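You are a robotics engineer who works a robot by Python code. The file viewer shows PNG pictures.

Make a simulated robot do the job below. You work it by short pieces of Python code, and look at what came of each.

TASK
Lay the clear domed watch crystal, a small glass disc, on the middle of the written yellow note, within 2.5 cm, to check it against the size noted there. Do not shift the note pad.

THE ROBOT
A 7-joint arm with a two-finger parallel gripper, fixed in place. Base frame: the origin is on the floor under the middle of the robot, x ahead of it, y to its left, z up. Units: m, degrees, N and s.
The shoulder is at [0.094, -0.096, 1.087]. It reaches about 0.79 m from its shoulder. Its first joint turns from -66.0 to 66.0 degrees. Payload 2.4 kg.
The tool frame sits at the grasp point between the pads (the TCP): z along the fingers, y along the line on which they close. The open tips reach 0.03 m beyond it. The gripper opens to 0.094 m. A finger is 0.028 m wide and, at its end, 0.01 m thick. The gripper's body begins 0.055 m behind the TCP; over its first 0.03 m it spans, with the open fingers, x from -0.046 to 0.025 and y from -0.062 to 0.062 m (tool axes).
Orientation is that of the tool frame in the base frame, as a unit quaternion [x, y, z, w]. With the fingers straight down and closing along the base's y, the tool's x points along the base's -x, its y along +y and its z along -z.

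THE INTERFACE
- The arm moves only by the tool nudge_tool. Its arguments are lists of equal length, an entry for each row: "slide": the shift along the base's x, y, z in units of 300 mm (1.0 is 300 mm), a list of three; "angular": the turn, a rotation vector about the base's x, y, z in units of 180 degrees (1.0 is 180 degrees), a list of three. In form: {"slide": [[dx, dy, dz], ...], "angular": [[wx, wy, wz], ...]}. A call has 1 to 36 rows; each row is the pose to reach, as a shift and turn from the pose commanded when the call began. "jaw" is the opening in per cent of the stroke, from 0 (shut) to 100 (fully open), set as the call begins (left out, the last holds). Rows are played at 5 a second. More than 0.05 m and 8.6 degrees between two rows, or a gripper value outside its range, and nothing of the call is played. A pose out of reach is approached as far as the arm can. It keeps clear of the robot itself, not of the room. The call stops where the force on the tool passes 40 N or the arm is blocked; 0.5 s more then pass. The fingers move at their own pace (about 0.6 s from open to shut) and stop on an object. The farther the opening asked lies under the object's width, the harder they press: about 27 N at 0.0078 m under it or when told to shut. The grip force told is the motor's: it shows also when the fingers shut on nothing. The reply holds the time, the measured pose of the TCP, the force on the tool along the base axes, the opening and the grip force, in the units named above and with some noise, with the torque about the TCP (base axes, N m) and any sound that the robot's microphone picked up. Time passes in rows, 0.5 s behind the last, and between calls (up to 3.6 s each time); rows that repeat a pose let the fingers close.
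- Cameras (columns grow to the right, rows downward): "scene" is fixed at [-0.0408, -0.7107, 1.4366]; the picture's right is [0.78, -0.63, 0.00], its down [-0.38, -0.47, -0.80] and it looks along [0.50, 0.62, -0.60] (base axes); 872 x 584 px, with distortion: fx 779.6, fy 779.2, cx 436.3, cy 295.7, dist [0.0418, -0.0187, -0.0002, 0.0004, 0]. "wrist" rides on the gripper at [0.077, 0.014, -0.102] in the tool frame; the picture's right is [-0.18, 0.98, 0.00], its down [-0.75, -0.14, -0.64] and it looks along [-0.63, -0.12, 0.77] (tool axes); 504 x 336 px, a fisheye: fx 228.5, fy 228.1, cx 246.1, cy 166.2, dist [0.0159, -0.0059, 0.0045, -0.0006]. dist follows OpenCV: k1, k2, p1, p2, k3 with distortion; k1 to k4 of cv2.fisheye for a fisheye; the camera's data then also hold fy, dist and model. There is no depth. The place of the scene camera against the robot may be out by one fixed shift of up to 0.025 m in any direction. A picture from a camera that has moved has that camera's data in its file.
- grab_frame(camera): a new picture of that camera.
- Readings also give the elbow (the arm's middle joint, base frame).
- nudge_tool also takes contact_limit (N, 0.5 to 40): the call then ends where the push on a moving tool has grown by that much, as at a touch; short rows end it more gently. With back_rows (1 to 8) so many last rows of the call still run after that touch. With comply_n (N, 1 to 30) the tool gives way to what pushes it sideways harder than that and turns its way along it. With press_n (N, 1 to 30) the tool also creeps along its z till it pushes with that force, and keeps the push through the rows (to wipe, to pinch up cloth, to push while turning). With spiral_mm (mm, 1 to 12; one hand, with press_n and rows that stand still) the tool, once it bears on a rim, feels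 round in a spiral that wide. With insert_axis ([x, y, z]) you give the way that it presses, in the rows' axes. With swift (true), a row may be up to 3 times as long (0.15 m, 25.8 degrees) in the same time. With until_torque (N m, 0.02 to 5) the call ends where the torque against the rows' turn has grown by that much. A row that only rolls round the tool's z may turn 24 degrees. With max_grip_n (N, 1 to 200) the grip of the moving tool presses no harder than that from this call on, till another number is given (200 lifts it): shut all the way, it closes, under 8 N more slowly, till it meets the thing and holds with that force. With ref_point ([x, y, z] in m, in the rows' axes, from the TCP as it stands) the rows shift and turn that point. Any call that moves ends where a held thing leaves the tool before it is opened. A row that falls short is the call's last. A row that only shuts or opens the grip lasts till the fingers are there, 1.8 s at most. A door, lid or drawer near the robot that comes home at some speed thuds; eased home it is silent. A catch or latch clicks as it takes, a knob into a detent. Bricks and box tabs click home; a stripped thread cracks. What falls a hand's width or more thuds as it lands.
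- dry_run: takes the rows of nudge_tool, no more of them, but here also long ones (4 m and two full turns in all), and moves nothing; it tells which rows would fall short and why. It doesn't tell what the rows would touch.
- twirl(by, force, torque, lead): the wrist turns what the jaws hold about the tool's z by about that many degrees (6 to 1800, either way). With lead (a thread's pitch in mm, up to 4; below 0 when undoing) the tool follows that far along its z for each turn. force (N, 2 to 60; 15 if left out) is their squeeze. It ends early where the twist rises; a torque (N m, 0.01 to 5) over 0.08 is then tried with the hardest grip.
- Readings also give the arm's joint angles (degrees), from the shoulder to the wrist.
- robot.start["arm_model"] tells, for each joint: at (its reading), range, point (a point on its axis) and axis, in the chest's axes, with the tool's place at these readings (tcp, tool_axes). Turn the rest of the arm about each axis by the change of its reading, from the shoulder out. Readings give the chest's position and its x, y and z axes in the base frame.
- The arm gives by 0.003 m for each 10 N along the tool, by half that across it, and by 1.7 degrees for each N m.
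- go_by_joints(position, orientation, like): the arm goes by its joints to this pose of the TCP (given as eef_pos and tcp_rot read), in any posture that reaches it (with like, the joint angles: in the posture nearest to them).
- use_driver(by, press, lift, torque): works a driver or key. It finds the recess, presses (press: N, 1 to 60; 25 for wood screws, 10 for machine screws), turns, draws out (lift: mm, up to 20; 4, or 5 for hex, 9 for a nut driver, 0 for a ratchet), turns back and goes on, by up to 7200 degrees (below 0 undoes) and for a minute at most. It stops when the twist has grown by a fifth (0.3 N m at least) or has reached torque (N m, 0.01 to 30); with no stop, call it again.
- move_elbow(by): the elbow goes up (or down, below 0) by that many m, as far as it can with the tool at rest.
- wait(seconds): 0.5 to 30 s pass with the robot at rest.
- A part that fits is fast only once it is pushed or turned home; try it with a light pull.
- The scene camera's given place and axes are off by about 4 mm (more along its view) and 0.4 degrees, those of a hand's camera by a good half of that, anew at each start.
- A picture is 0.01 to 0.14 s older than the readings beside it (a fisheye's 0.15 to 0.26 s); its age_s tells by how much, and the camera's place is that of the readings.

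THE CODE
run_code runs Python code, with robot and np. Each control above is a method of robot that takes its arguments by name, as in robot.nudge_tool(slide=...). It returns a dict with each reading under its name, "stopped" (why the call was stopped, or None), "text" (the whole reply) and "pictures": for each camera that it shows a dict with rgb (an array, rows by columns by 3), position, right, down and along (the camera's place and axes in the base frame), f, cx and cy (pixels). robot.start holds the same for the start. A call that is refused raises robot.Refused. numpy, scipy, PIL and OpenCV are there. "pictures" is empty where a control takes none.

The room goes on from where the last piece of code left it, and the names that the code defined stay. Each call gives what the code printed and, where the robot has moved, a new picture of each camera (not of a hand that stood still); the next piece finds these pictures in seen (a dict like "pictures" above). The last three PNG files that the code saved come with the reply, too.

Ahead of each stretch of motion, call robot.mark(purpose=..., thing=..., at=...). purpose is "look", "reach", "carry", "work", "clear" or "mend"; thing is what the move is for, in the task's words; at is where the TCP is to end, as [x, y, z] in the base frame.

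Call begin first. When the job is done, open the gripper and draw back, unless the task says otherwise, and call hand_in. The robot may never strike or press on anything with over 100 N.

Request:
begin()

```text
The code runs in /workdir/runs/start0.
t: 0.0
eef_pos: [0.3129, -0.1195, 1.1253]
tcp_rot: [0.001, 1.0, 0.0, 0.0]
force: [-0.2, 0.0, -0.3]
wrist_torque: [0.01, 0.02, -0.01]
gripper_width: 0.094
grasp_force: 0.0
joint angles: [45.5, -39.1, -12.4, 126.7, 0.0, 65.7, -6.4]
elbow: [0.0593, -0.0911, 1.4109]
chest position: [-0.0009, -0.0003, 1.1199]
chest axes: [[1.0, 0.0002, 0.0], [-0.0002, 1.0, 0.0], [0.0, 0.0, 1.0]]
at 0 s; pictures: scene, wrist
```

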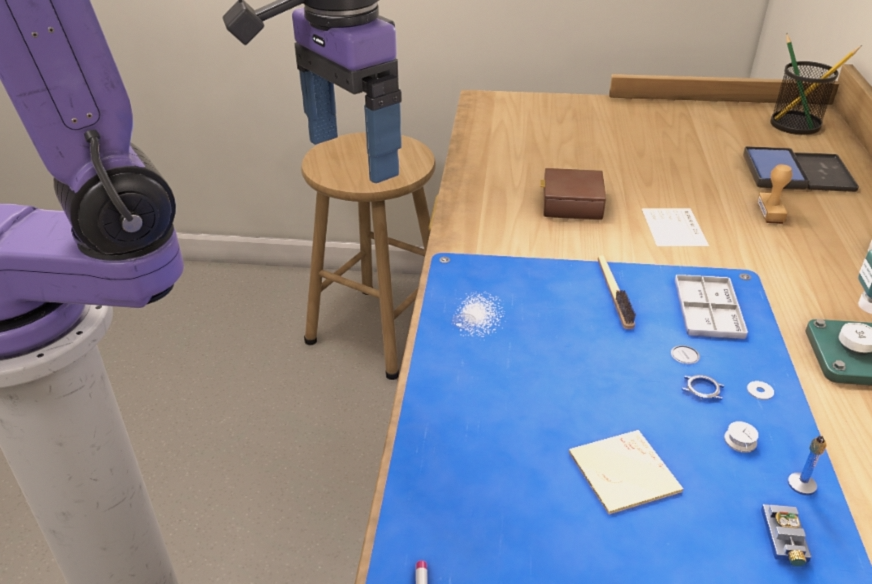

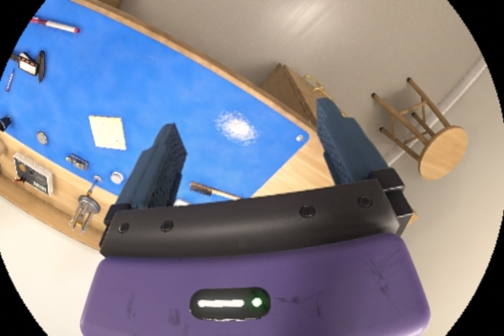

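```python
from PIL import Image
import cv2, json
print({k:(v if k not in('pictures','text') else '') for k,v in robot.start.items()})
P=robot.start['pictures']
for c in P: print(c,{k:v for k,v in P[c].items() if k!='rgb'})
r=robot.grab_frame(camera='scene'); print(r.keys())
def crop(rgb,x0,y0,x1,y1,s,name):
    Image.fromarray(np.asarray(rgb).astype(np.uint8)[y0:y1,x0:x1]).resize(((x1-x0)*s,(y1-y0)*s),Image.BICUBIC).save(name)
frames=[robot.grab_frame(camera='scene')['pictures']['scene']['rgb'].astype(float) for i in range(6)]
S0=np.mean(frames,0)
crop(S0,620,250,872,584,4,'a.png')
crop(S0,370,240,670,584,4,'b.png')
crop(P['wrist']['rgb'],0,0,330,260,4,'c.png')
```

```text
{'stopped': None, 'text': '', 't': 0.0, 'eef_pos': [0.3129, -0.1195, 1.1253], 'tcp_rot': [0.001, 1.0, 0.0, 0.0], 'force': [-0.2, 0.0, -0.3], 'wrist_torque': [0.01, 0.02, -0.01], 'gripper_width': 0.094, 'grasp_force': 0.0, 'joint angles': [45.5, -39.1, -12.4, 126.7, 0.0, 65.7, -6.4], 'elbow': [0.0593, -0.0911, 1.4109], 'chest position': [-0.0009, -0.0003, 1.1199], 'chest axes': [[1.0, 0.0002, 0.0], [-0.0002, 1.0, 0.0], [0.0, 0.0, 1.0]], 'pictures': '', 'arm_model': {'at': [45.52, -39.13, -12.37, 126.72, -0.01, 65.65, -6.4], 'range': [[-64.0, 64.0], [-129.0, 129.0], [-84.0, 118.0], [2.0, 147.0], [-164.0, 164.0], [-115.0, 115.0], [-172.0, 172.0]], 'point': [[0.0, 0.0, -0.113], [0.0939, -0.0956, -0.033], [0.0939, -0.0956, 0.0], [0.0576, -0.0916, 0.2901], [0.1464, -0.1015, 0.2788], [0.3119, -0.12, 0.2034], [0.3119, -0.12, 0.1404]], 'axis': [[0.0, 0.0, -1.0], [0.0, 0.0, -1.0], [0.1113, 0.9938, 0.0], [0.1113, 0.9938, 0.0], [0.9054, -0.1014, -0.4123], [0.1112, 0.9938, -0.0001], [0.0, -0.0001, -1.0]], 'slides': [False, False, False, False, False, False, False], 'tcp': [0.3119, -0.12, 0.0054], 'tool_axes': [[-1.0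, -0.0002, 0.0], [-0.0002, 1.0, -0.0001], [0.0, -0.0001, -1.0]]}}
scene {'position': array([-0.0408, -0.7107,  1.4366]), 'right': array([ 0.7803, -0.6254,  0.    ]), 'down': array([-0.3751, -0.4679, -0.8002]), 'along': array([ 0.5005,  0.6244, -0.5997]), 'f': 779.6, 'cx': 436.3, 'cy': 295.7, 'fy': 779.2, 'dist': array([ 0.0418, -0.0187, -0.0002,  0.0004,  0.    ]), 'model': 'radial', 'age_s': 0.092}
wrist {'position': array([ 0.234 , -0.1067,  1.2271]), 'right': array([ 1.836e-01,  9.830e-01, -7.000e-04]), 'down': array([ 0.7536, -0.1403,  0.6423]), 'along': array([ 0.6312, -0.1184, -0.7665]), 'f': 228.5, 'cx': 246.1, 'cy': 166.2, 'fy': 228.1, 'dist': array([ 0.0159, -0.0059,  0.0045, -0.0006]), 'model': 'fisheye', 'age_s': 0.229}
dict_keys(['stopped', 'text', 'taken', 'pictures'])
at 0 s; pictures: a.png, b.png, c.png
```

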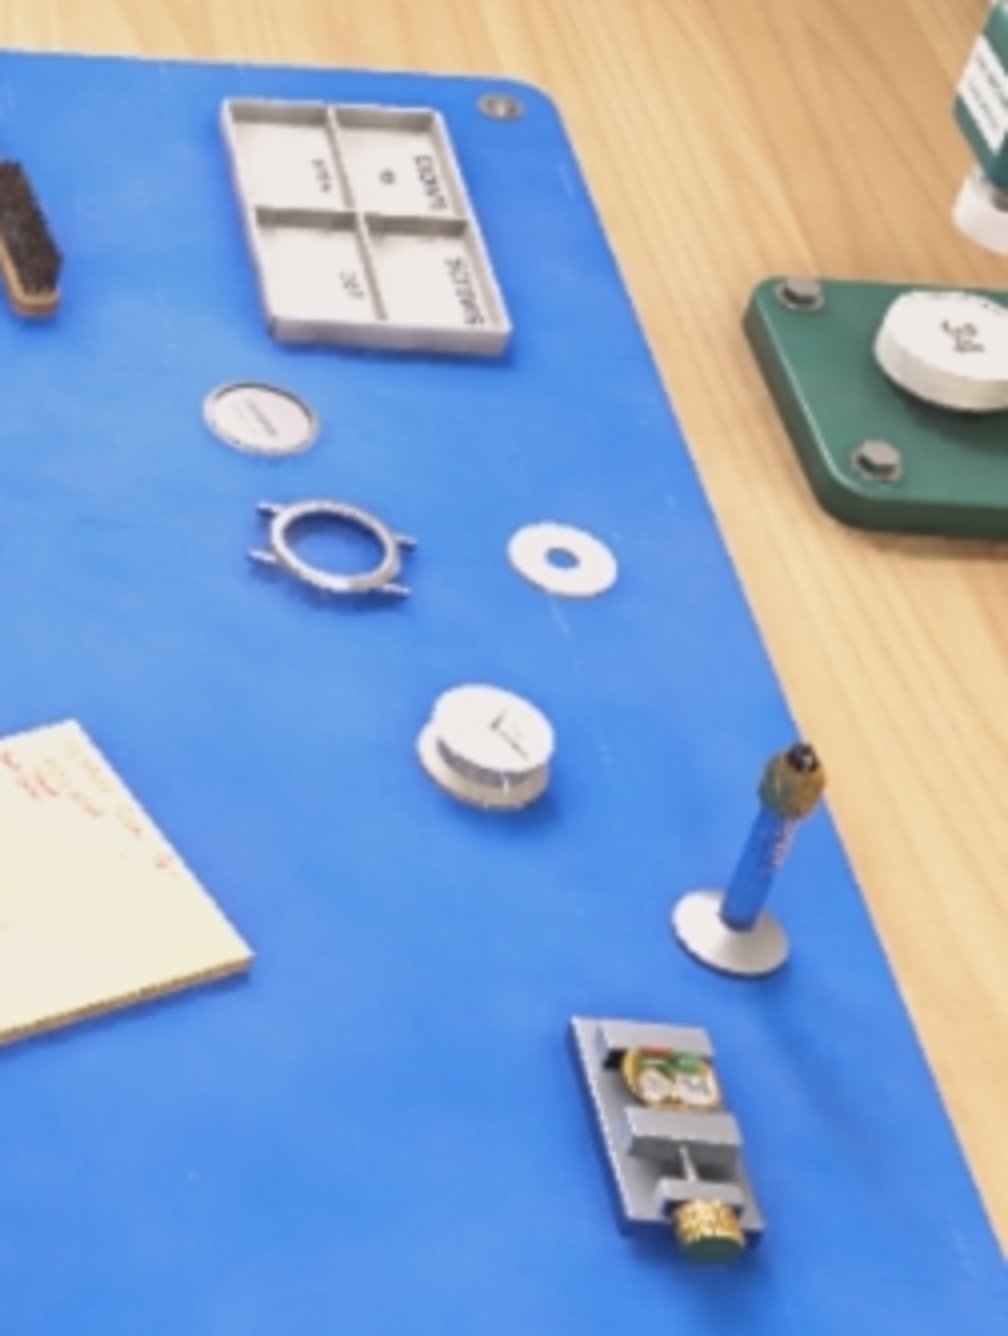

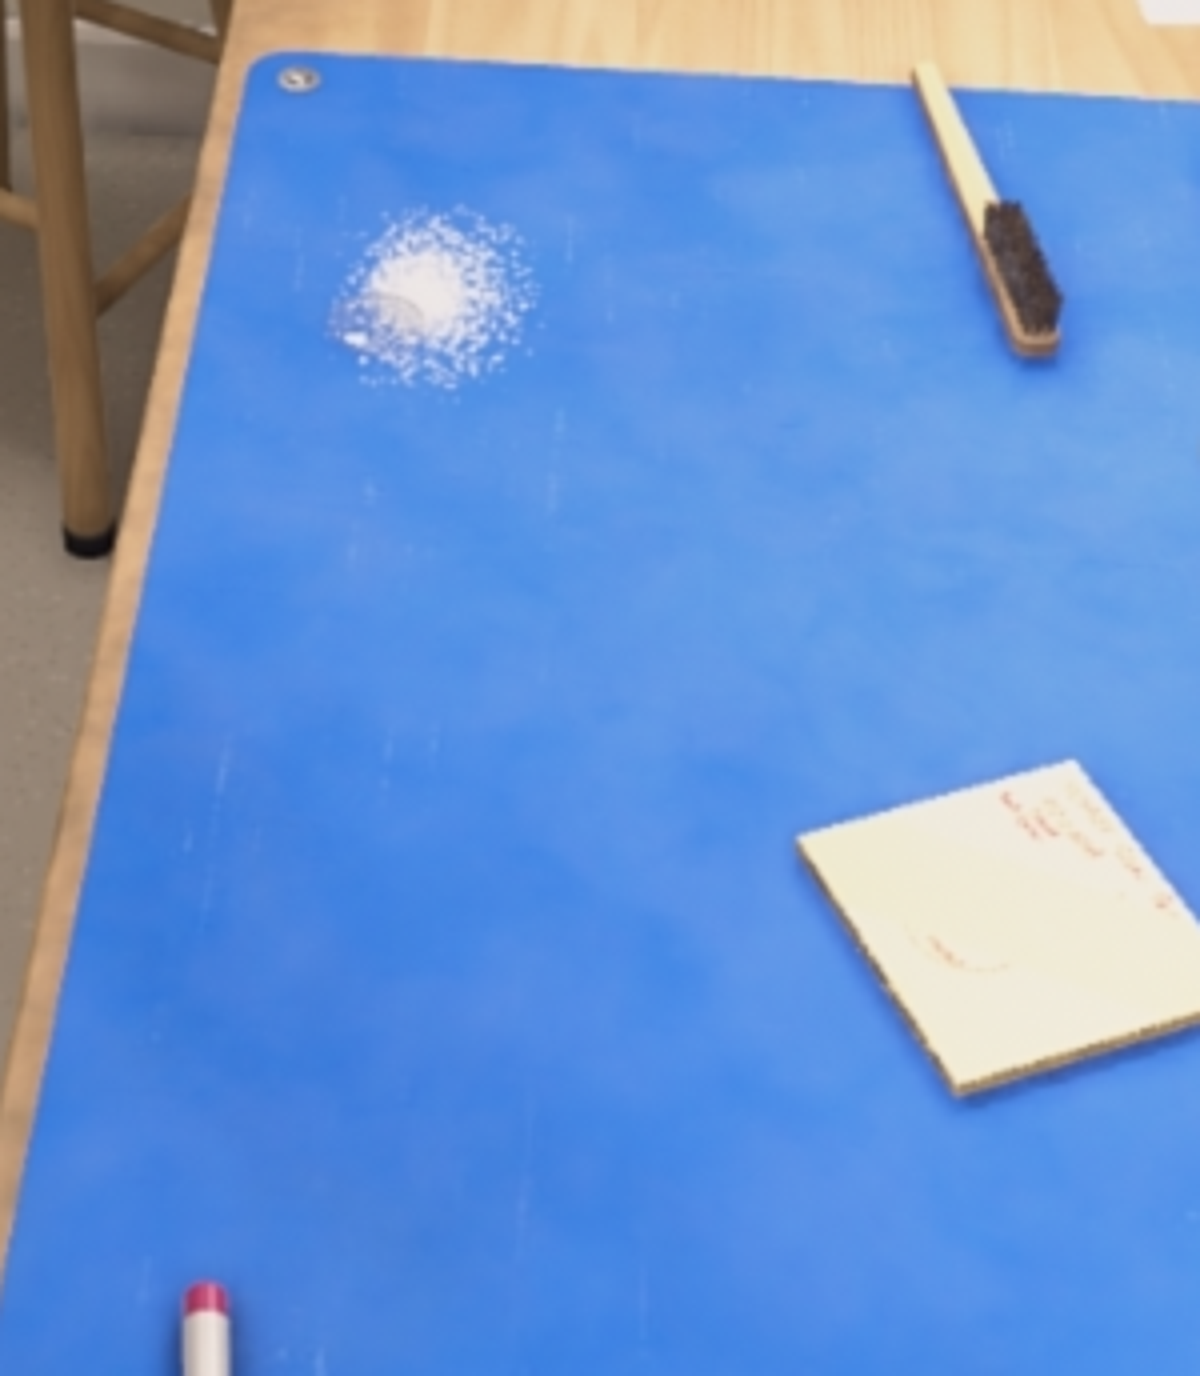

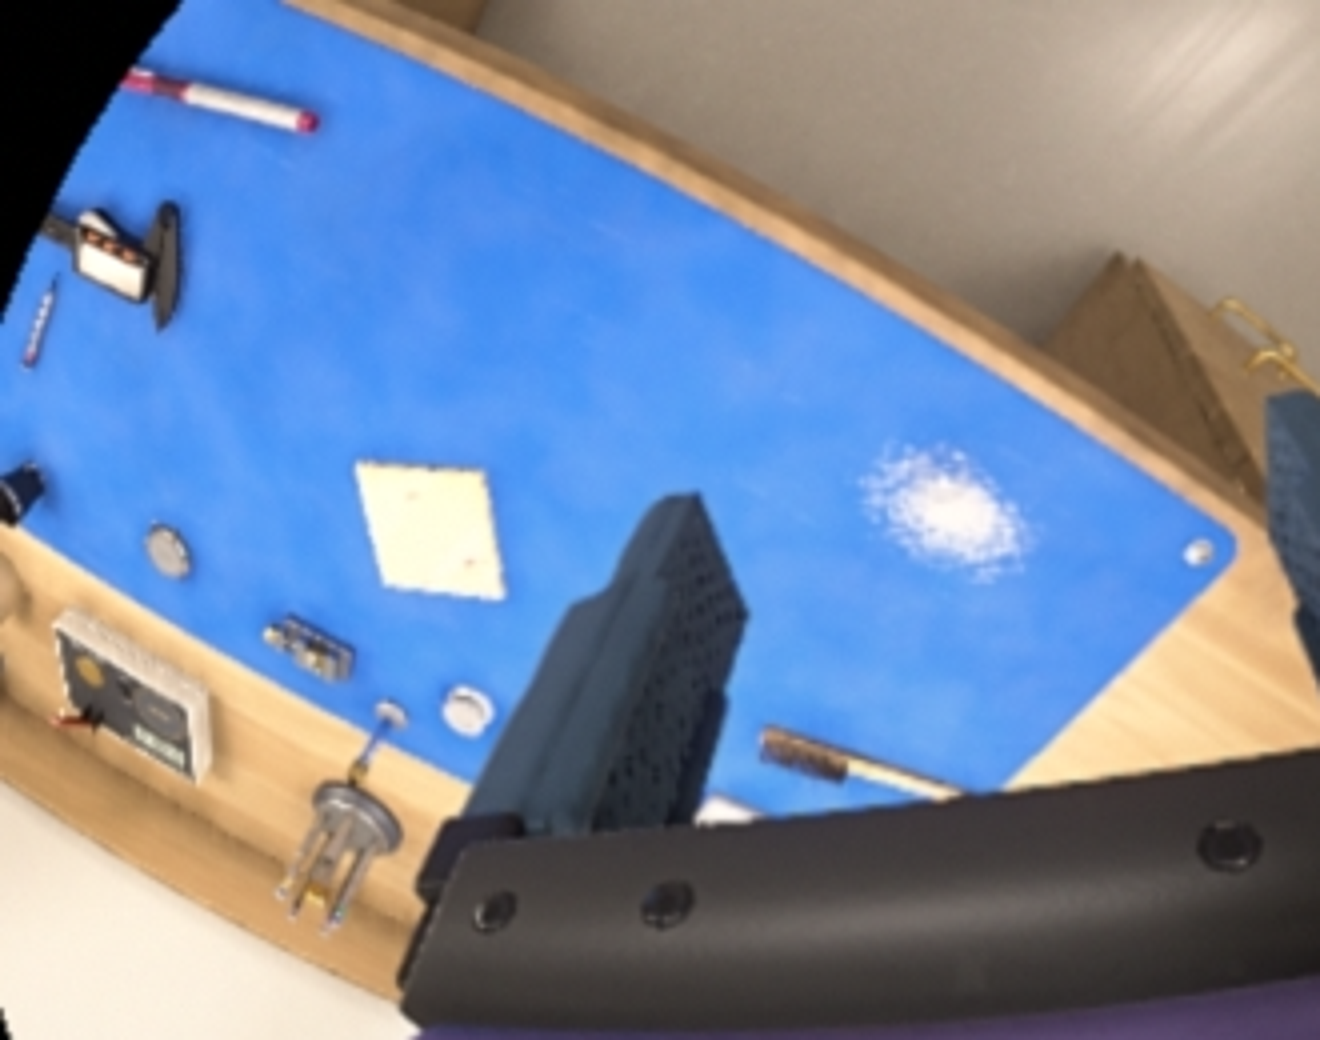

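```python
frames+= [robot.grab_frame(camera='scene')['pictures']['scene']['rgb'].astype(float) for i in range(14)]
S0=np.mean(frames,0)
wf=[robot.grab_frame(camera='wrist')['pictures']['wrist'] for i in range(12)]
W0=np.mean([w['rgb'].astype(float) for w in wf],0)
CS=P['scene']; CW0=P['wrist']
def ray(c,u,v):
    K=np.array([[c['f'],0,c['cx']],[0,c['fy'],c['cy']],[0,0,1]])
    p=np.array([[[u,v]]],float)
    if c['model']=='fisheye': n=cv2.fisheye.undistortPoints(p,K,np.array(c['dist'],float))[0,0]
    else: n=cv2.undistortPoints(p,K,np.array(c['dist'],float))[0,0]
    d=n[0]*np.array(c['right'])+n[1]*np.array(c['down'])+np.array(c['along'])
    return np.array(c['position']),d/np.linalg.norm(d)
def proj(c,X):
    X=np.atleast_2d(X)-np.array(c['position'])
    Q=np.stack([X@c['right'],X@c['down'],X@c['along']],1)
    K=np.array([[c['f'],0,c['cx']],[0,c['fy'],c['cy']],[0,0,1]])
    if c['model']=='fisheye': return cv2.fisheye.projectPoints(Q[None],np.zeros(3),np.zeros(3),K,np.array(c['dist'],float))[0][0]
    return cv2.projectPoints(Q,np.zeros(3),np.zeros(3),K,np.array(c['dist'],float))[0][:,0]
def onz(c,u,v,z):
    o,d=ray(c,u,v); return o+d*(z-o[2])/d[2]
def tri(rs):
    A=sum(np.eye(3)-np.outer(d,d) for o,d in rs); b=sum((np.eye(3)-np.outer(d,d))@o for o,d in rs)
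    X=np.linalg.solve(A,b); return X,[np.linalg.norm(np.cross(X-o,d)) for o,d in rs]
crop(S0,440,285,520,350,14,'a.png')
crop(W0,205,100,270,155,16,'b.png')
pairs={'stud':((444.3,259.3),(299.2,137.6)),'n1':((569,448.5),(120.5,117)),'n2':((638.5,429.5),(125.5,149)),'n3':((682.5,488.5),(96,146)),'n4':((609,512),(88.7,115)),'pen':((421,562),(78,30))}
for k,(a,b) in pairs.items(): print(k,tri([ray(CS,*a),ray(CW0,*b)]))
```

```text
stud (array([ 0.49678125, -0.04880699,  0.85265848]), [np.float64(0.006587853598852548), np.float64(0.006587853598852498)])
n1 (array([ 0.37471307, -0.38653487,  0.86170542]), [np.float64(0.008253034843081838), np.float64(0.008253034843081796)])
n2 (array([ 0.44739192, -0.41317737,  0.86240148]), [np.float64(0.006986062753168893), np.float64(0.006986062753168809)])
n3 (array([ 0.42069806, -0.4858975 ,  0.86401288]), [np.float64(0.006302102135749147), np.float64(0.006302102135749187)])
n4 (array([ 0.34779629, -0.4605641 ,  0.86269314]), [np.float64(0.007798933352992365), np.float64(0.007798933352992409)])
pen (array([ 0.1847485 , -0.39551116,  0.86572963]), [np.float64(0.008781395825988754), np.float64(0.008781395825988763)])
at 0 s; pictures: a.png, b.png
```

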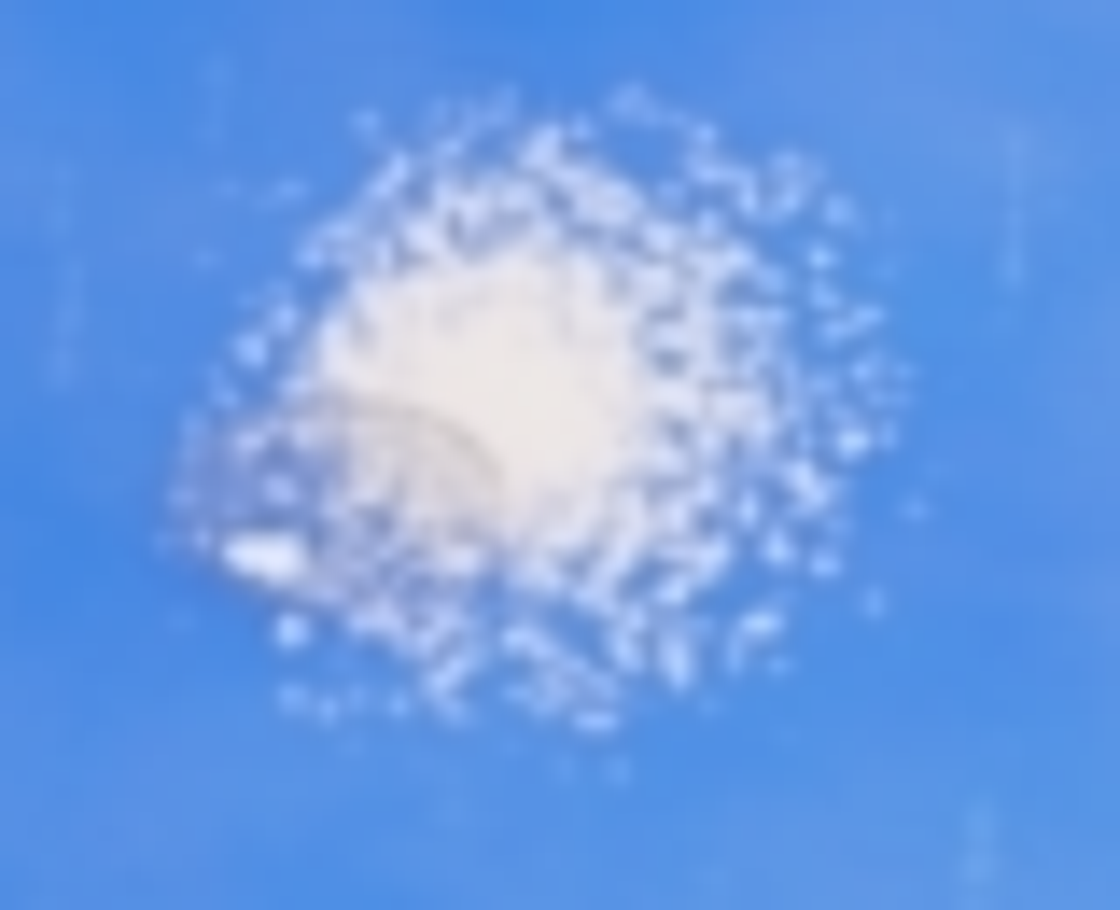

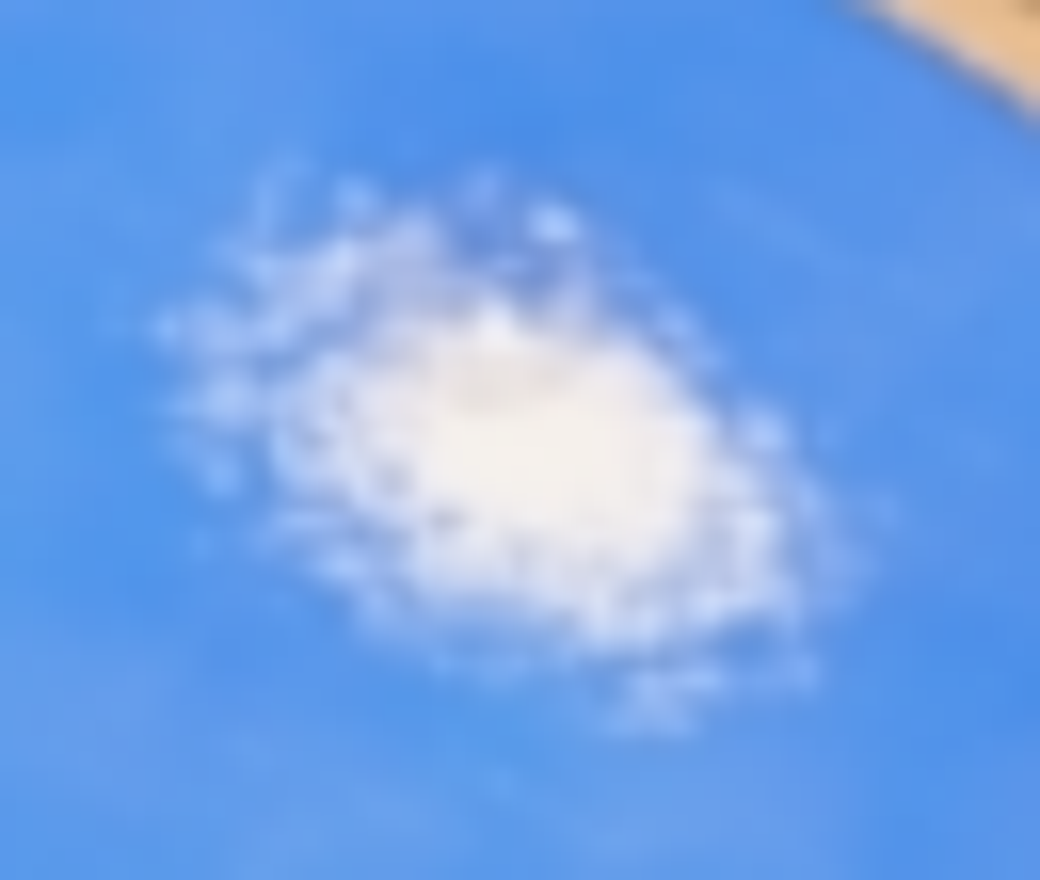

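```python
print(tri([ray(CS,463.8,320.6),ray(CW0,235.7,118.2)]))
tcp=np.array(robot.start['eef_pos'])
pts=[tcp+np.array([sx*0.014,sy*w,-0.03]) for sx in(-1,1) for sy in(-1,1) for w in(0.047,0.057)]
def overlay(rgb,c,pts,x0,y0,x1,y1,s,name,col=(255,0,0)):
    im=np.array(Image.fromarray(np.asarray(rgb).clip(0,255).astype(np.uint8)[y0:y1,x0:x1]).resize(((x1-x0)*s,(y1-y0)*s),Image.BICUBIC))
    if len(pts):
      for p in proj(c,np.array(pts,float)):
        cv2.circle(im,(int((p[0]+.5-x0)*s),int((p[1]+.5-y0)*s)),2,col,-1)
    Image.fromarray(im).save(name)
overlay(S0,CS,pts,280,60,420,200,8,'a.png')
overlay(W0,CW0,pts,90,70,420,240,4,'b.png')
print(robot.dry_run(slide=[[0.1/0.3,-0.03/0.3,-0.17/0.3],[0.11/0.3,-0.03/0.3,-0.25/0.3],[0.11/0.3,-0.03/0.3,-0.19/0.3],[0.085/0.3,-0.32/0.3,-0.19/0.3],[0.085/0.3,-0.32/0.3,-0.25/0.3]],angular=[[0,0,0]]*5)['text'])
```

```text
(array([ 0.43223302, -0.16415468,  0.85341424]), [np.float64(0.006693370910448522), np.float64(0.006693370910448583)])
every row is in reach
at 0 s; pictures: scene, wrist, a.png, b.png
```

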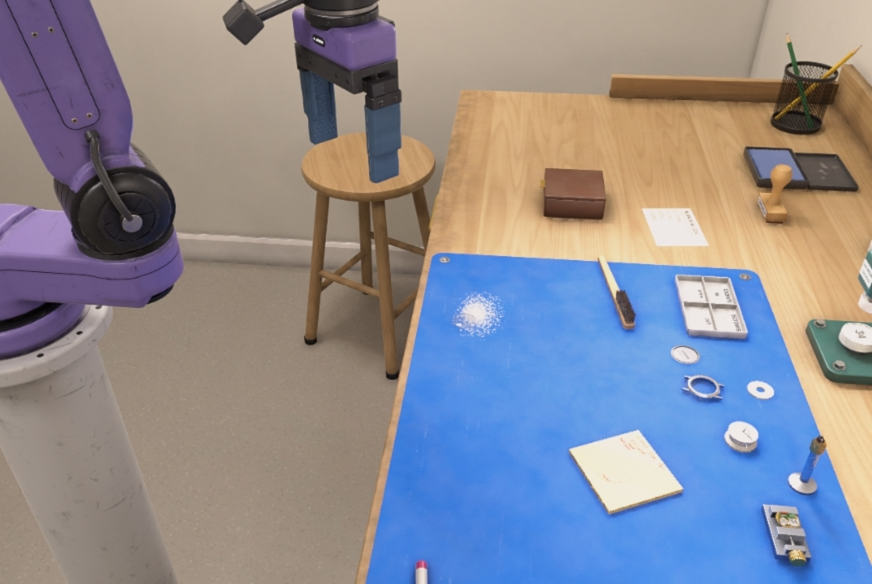

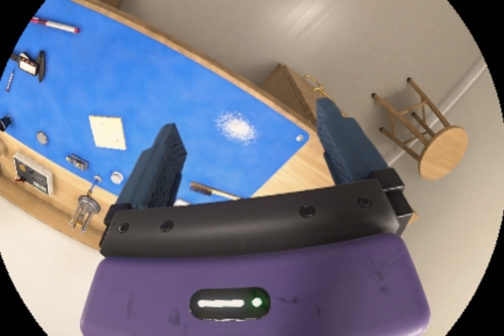

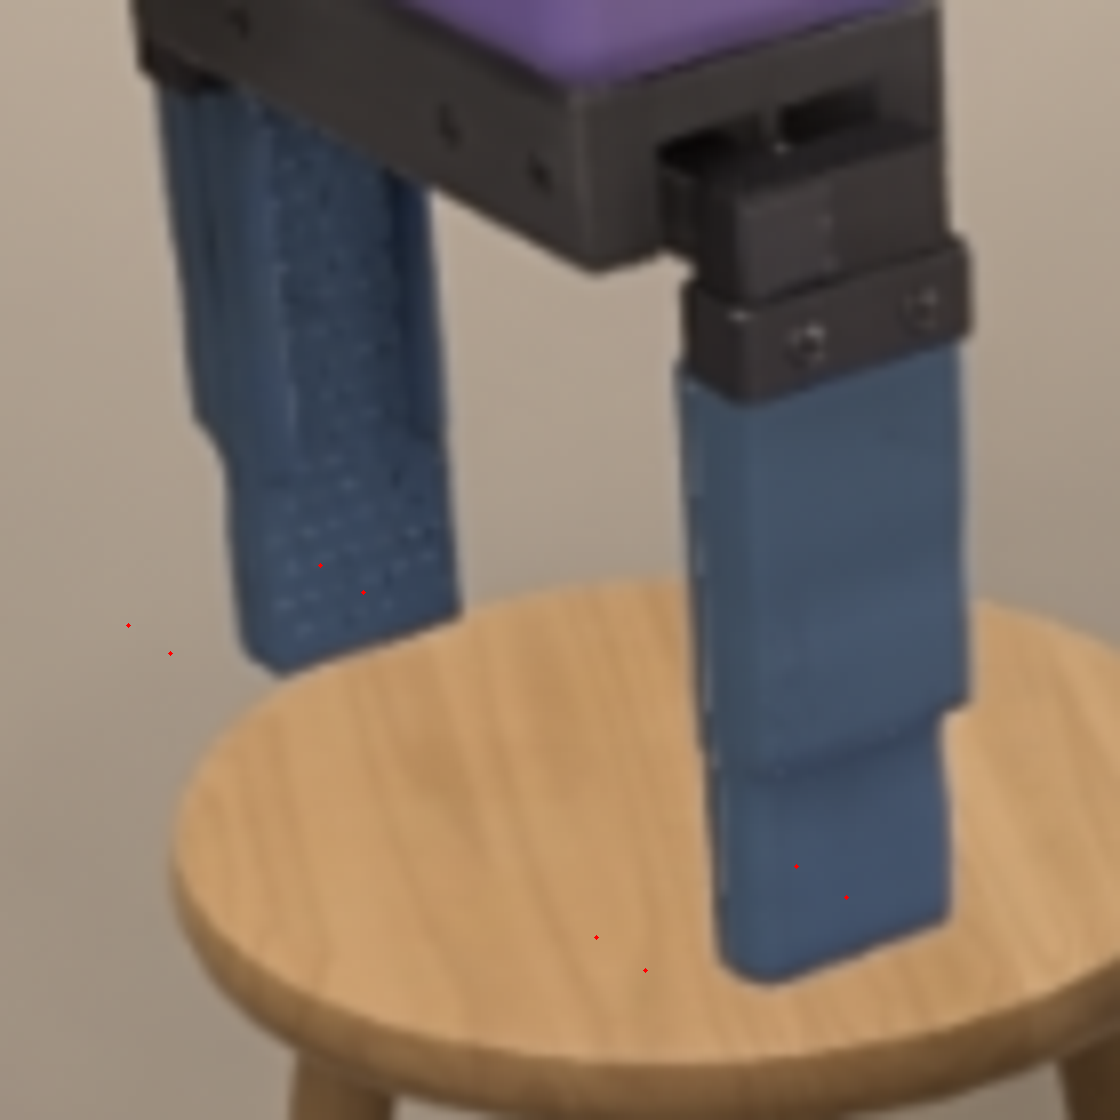

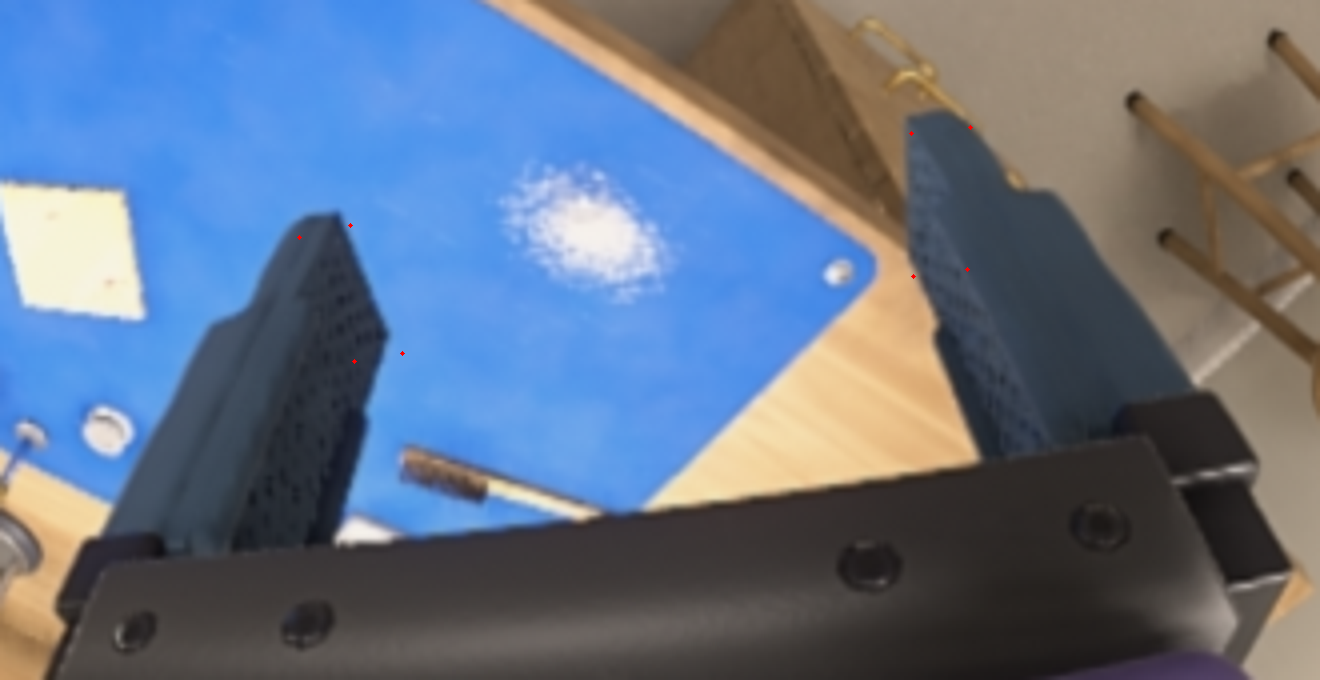

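```python
CS1=dict(CS); CS1['position']=CS['position']-0.0131*CS['right']-0.0024*CS['down']
for k,(a,b) in pairs.items(): print(k,tri([ray(CS1,*a),ray(CW0,*b)]))
X,_=tri([ray(CS1,463.8,320.6),ray(CW0,235.7,118.2)]); print(X,_)
cmd=np.array(robot.start['eef_pos'],float)
def go(target,n,jaw=None,**kw):
    global cmd
    d=np.array(target)-cmd
    t=np.arange(1,n+1)/n; s=t*t*(3-2*t)
    a=dict(slide=[(d*x/0.3).tolist() for x in s],angular=[[0,0,0]]*n,**kw)
    if jaw is not None:a['jaw']=jaw
    r=robot.nudge_tool(**a); cmd=np.array(target,float); print(r['text']); return r
T=[round(X[0],4),round(X[1],4),0.945]
robot.mark(purpose='reach',thing='watch crystal',at=T)
r=go(T,9,jaw=58)
def avg(cam,n=10):
    fs=[robot.grab_frame(camera=cam)['pictures'][cam] for i in range(n)]
    c=dict(fs[-1]); 
    for k in('position','right','down','along'): c[k]=np.mean([f[k] for f in fs],0)
    return np.mean([f['rgb'].astype(float) for f in fs],0),c
```

```text
stud (array([ 0.48292313, -0.05025801,  0.86550789]), [np.float64(0.00226495907083595), np.float64(0.0022649590708357214)])
n1 (array([ 0.36792706, -0.37931848,  0.86761269]), [np.float64(0.003680001282136398), np.float64(0.003680001282136486)])
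n2 (array([ 0.43955642, -0.40552051,  0.86849618]), [np.float64(0.0030584893174148042), np.float64(0.003058489317414766)])
n3 (array([ 0.41389668, -0.47761373,  0.86903536]), [np.float64(0.0023143136027500106), np.float64(0.002314313602750016)])
n4 (array([ 0.34185319, -0.45268957,  0.86755084]), [np.float64(0.0031920493446145545), np.float64(0.00319204934461452)])
pen (array([ 0.18022056, -0.38919514,  0.86992447]), [np.float64(0.0029027857684164786), np.float64(0.002902785768416512)])
[ 0.42221404 -0.16125393  0.86313276] [np.float64(0.0020496971342774486), np.float64(0.002049697134277554)]
t: 2.2
eef_pos: [0.4215, -0.1628, 0.9434]
tcp_rot: [0.001, 1.0, 0.0, 0.0]
force: [0.8, 1.1, 0.2]
wrist_torque: [0.0, -0.01, 0.0]
gripper_width: 0.055
grasp_force: 0.0
joint angles: [43.7, -31.6, 30.2, 118.5, 0.0, 31.4, -12.1]
elbow: [0.2639, -0.1266, 1.357]
joints allow a turn about the tool's z of: [200.0, -160.0]
chest position: [-0.0009, -0.0003, 1.1199]
chest axes: [[1.0, 0.0, 0.0], [0.0, 1.0, 0.0], [0.0, 0.0, 1.0]]
at 2 s; pictures: scene, wrist
```

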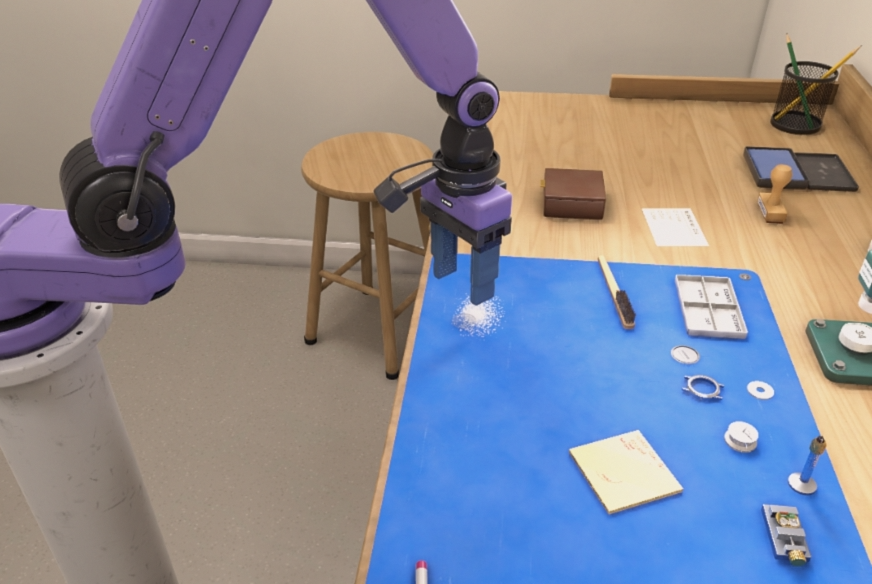

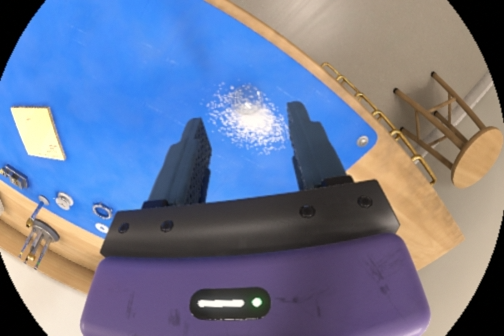

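```python
W1,CW1=avg('wrist',14); S1,_=avg('scene',8)
print({k:v for k,v in CW1.items() if k!='rgb'})
crop(W1,200,70,300,160,12,'a.png')
crop(W1,0,90,130,250,8,'b.png')
crop(W0,70,100,150,200,12,'c.png')
```

```text
{'position': array([ 0.3442, -0.1485,  1.0461]), 'right': array([ 0.1849,  0.9828, -0.0011]), 'down': array([ 0.7551, -0.1414,  0.6402]), 'along': array([ 0.629 , -0.1192, -0.7682]), 'f': 228.5, 'cx': 246.1, 'cy': 166.2, 'fy': 228.1, 'dist': array([ 0.0159, -0.0059,  0.0045, -0.0006]), 'model': 'fisheye', 'age_s': 0.238}
at 2 s; pictures: a.png, b.png, c.png
```

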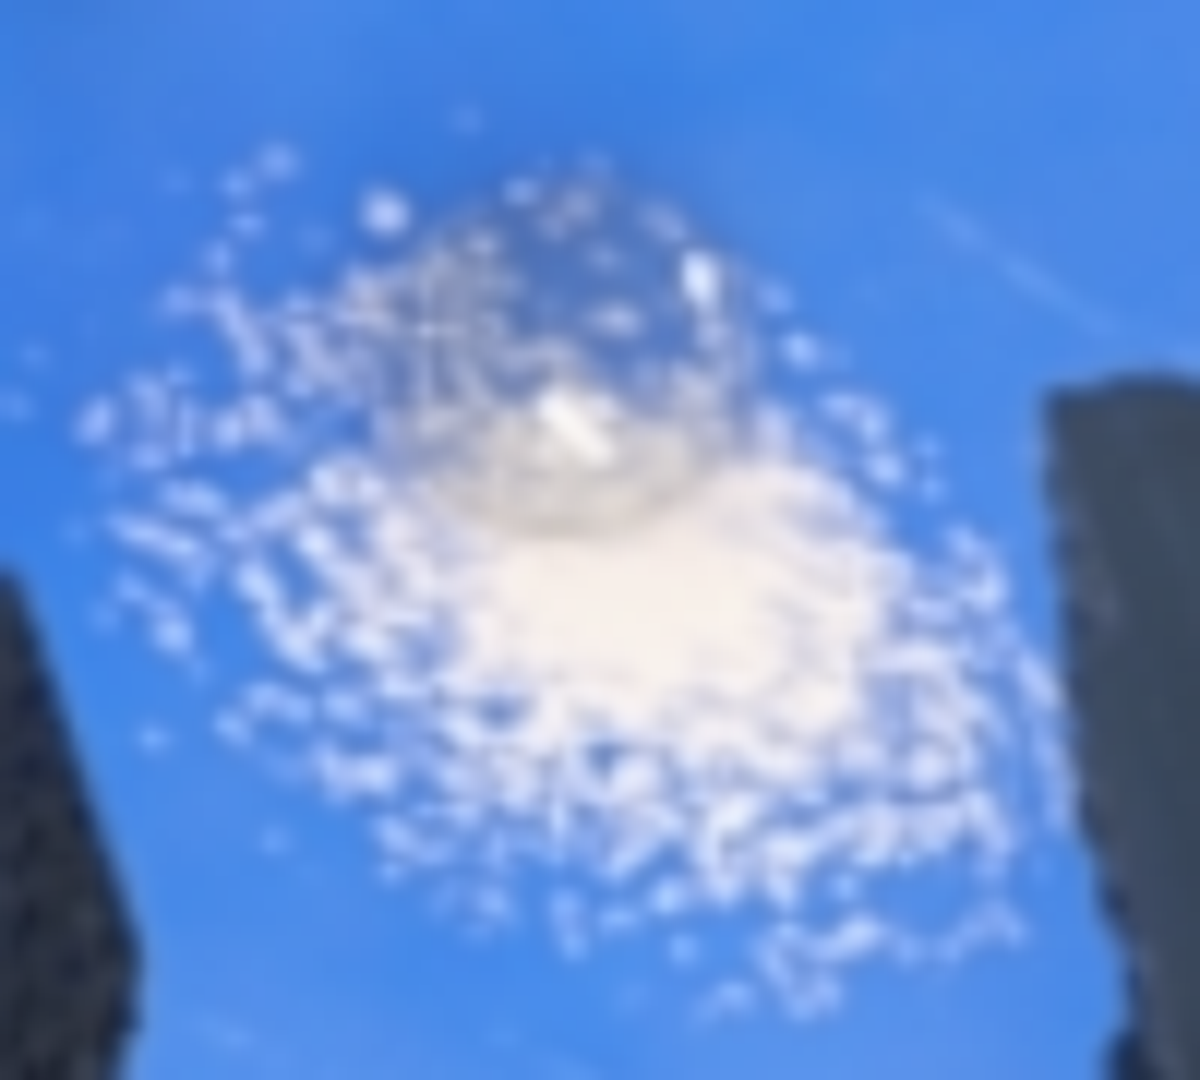

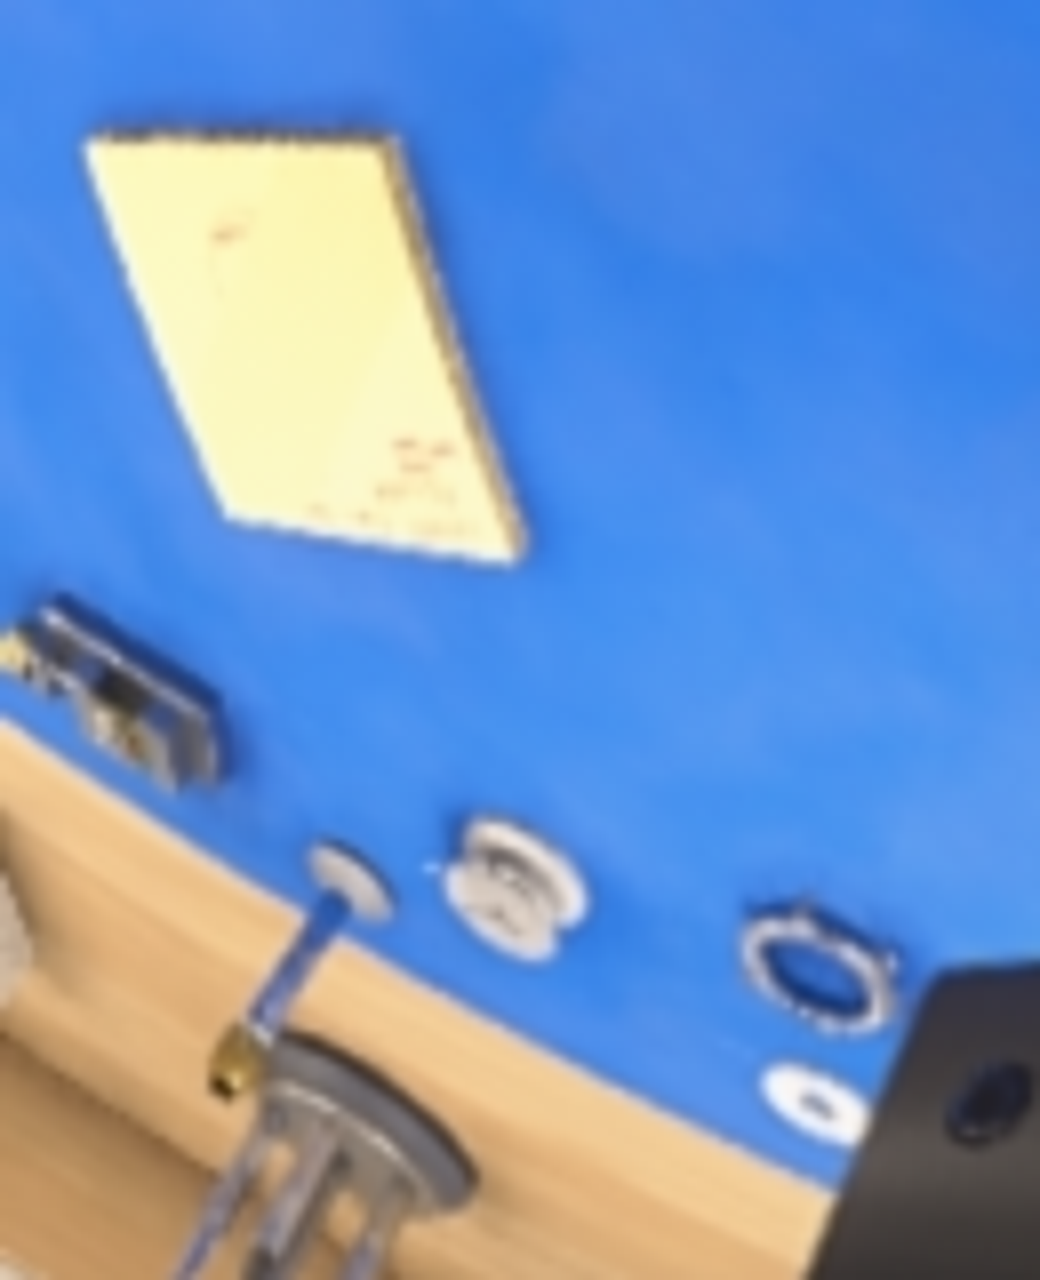

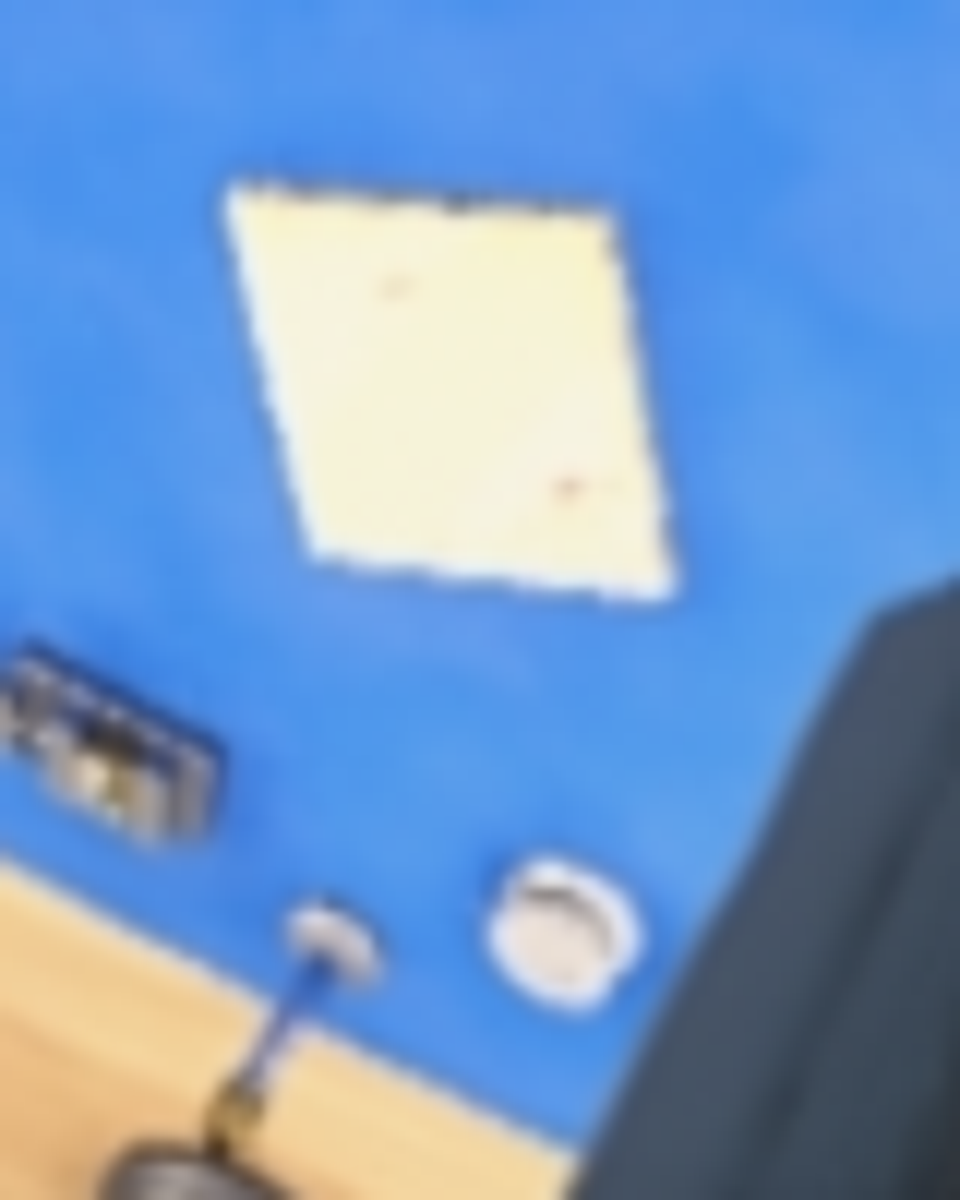

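```python
crop(W1,175,90,385,175,7,'a.png')
crop(S1,420,240,520,345,12,'b.png')
crop(S0,555,415,695,525,9,'c.png')
```

```text
at 2 s; pictures: a.png, b.png, c.png
```

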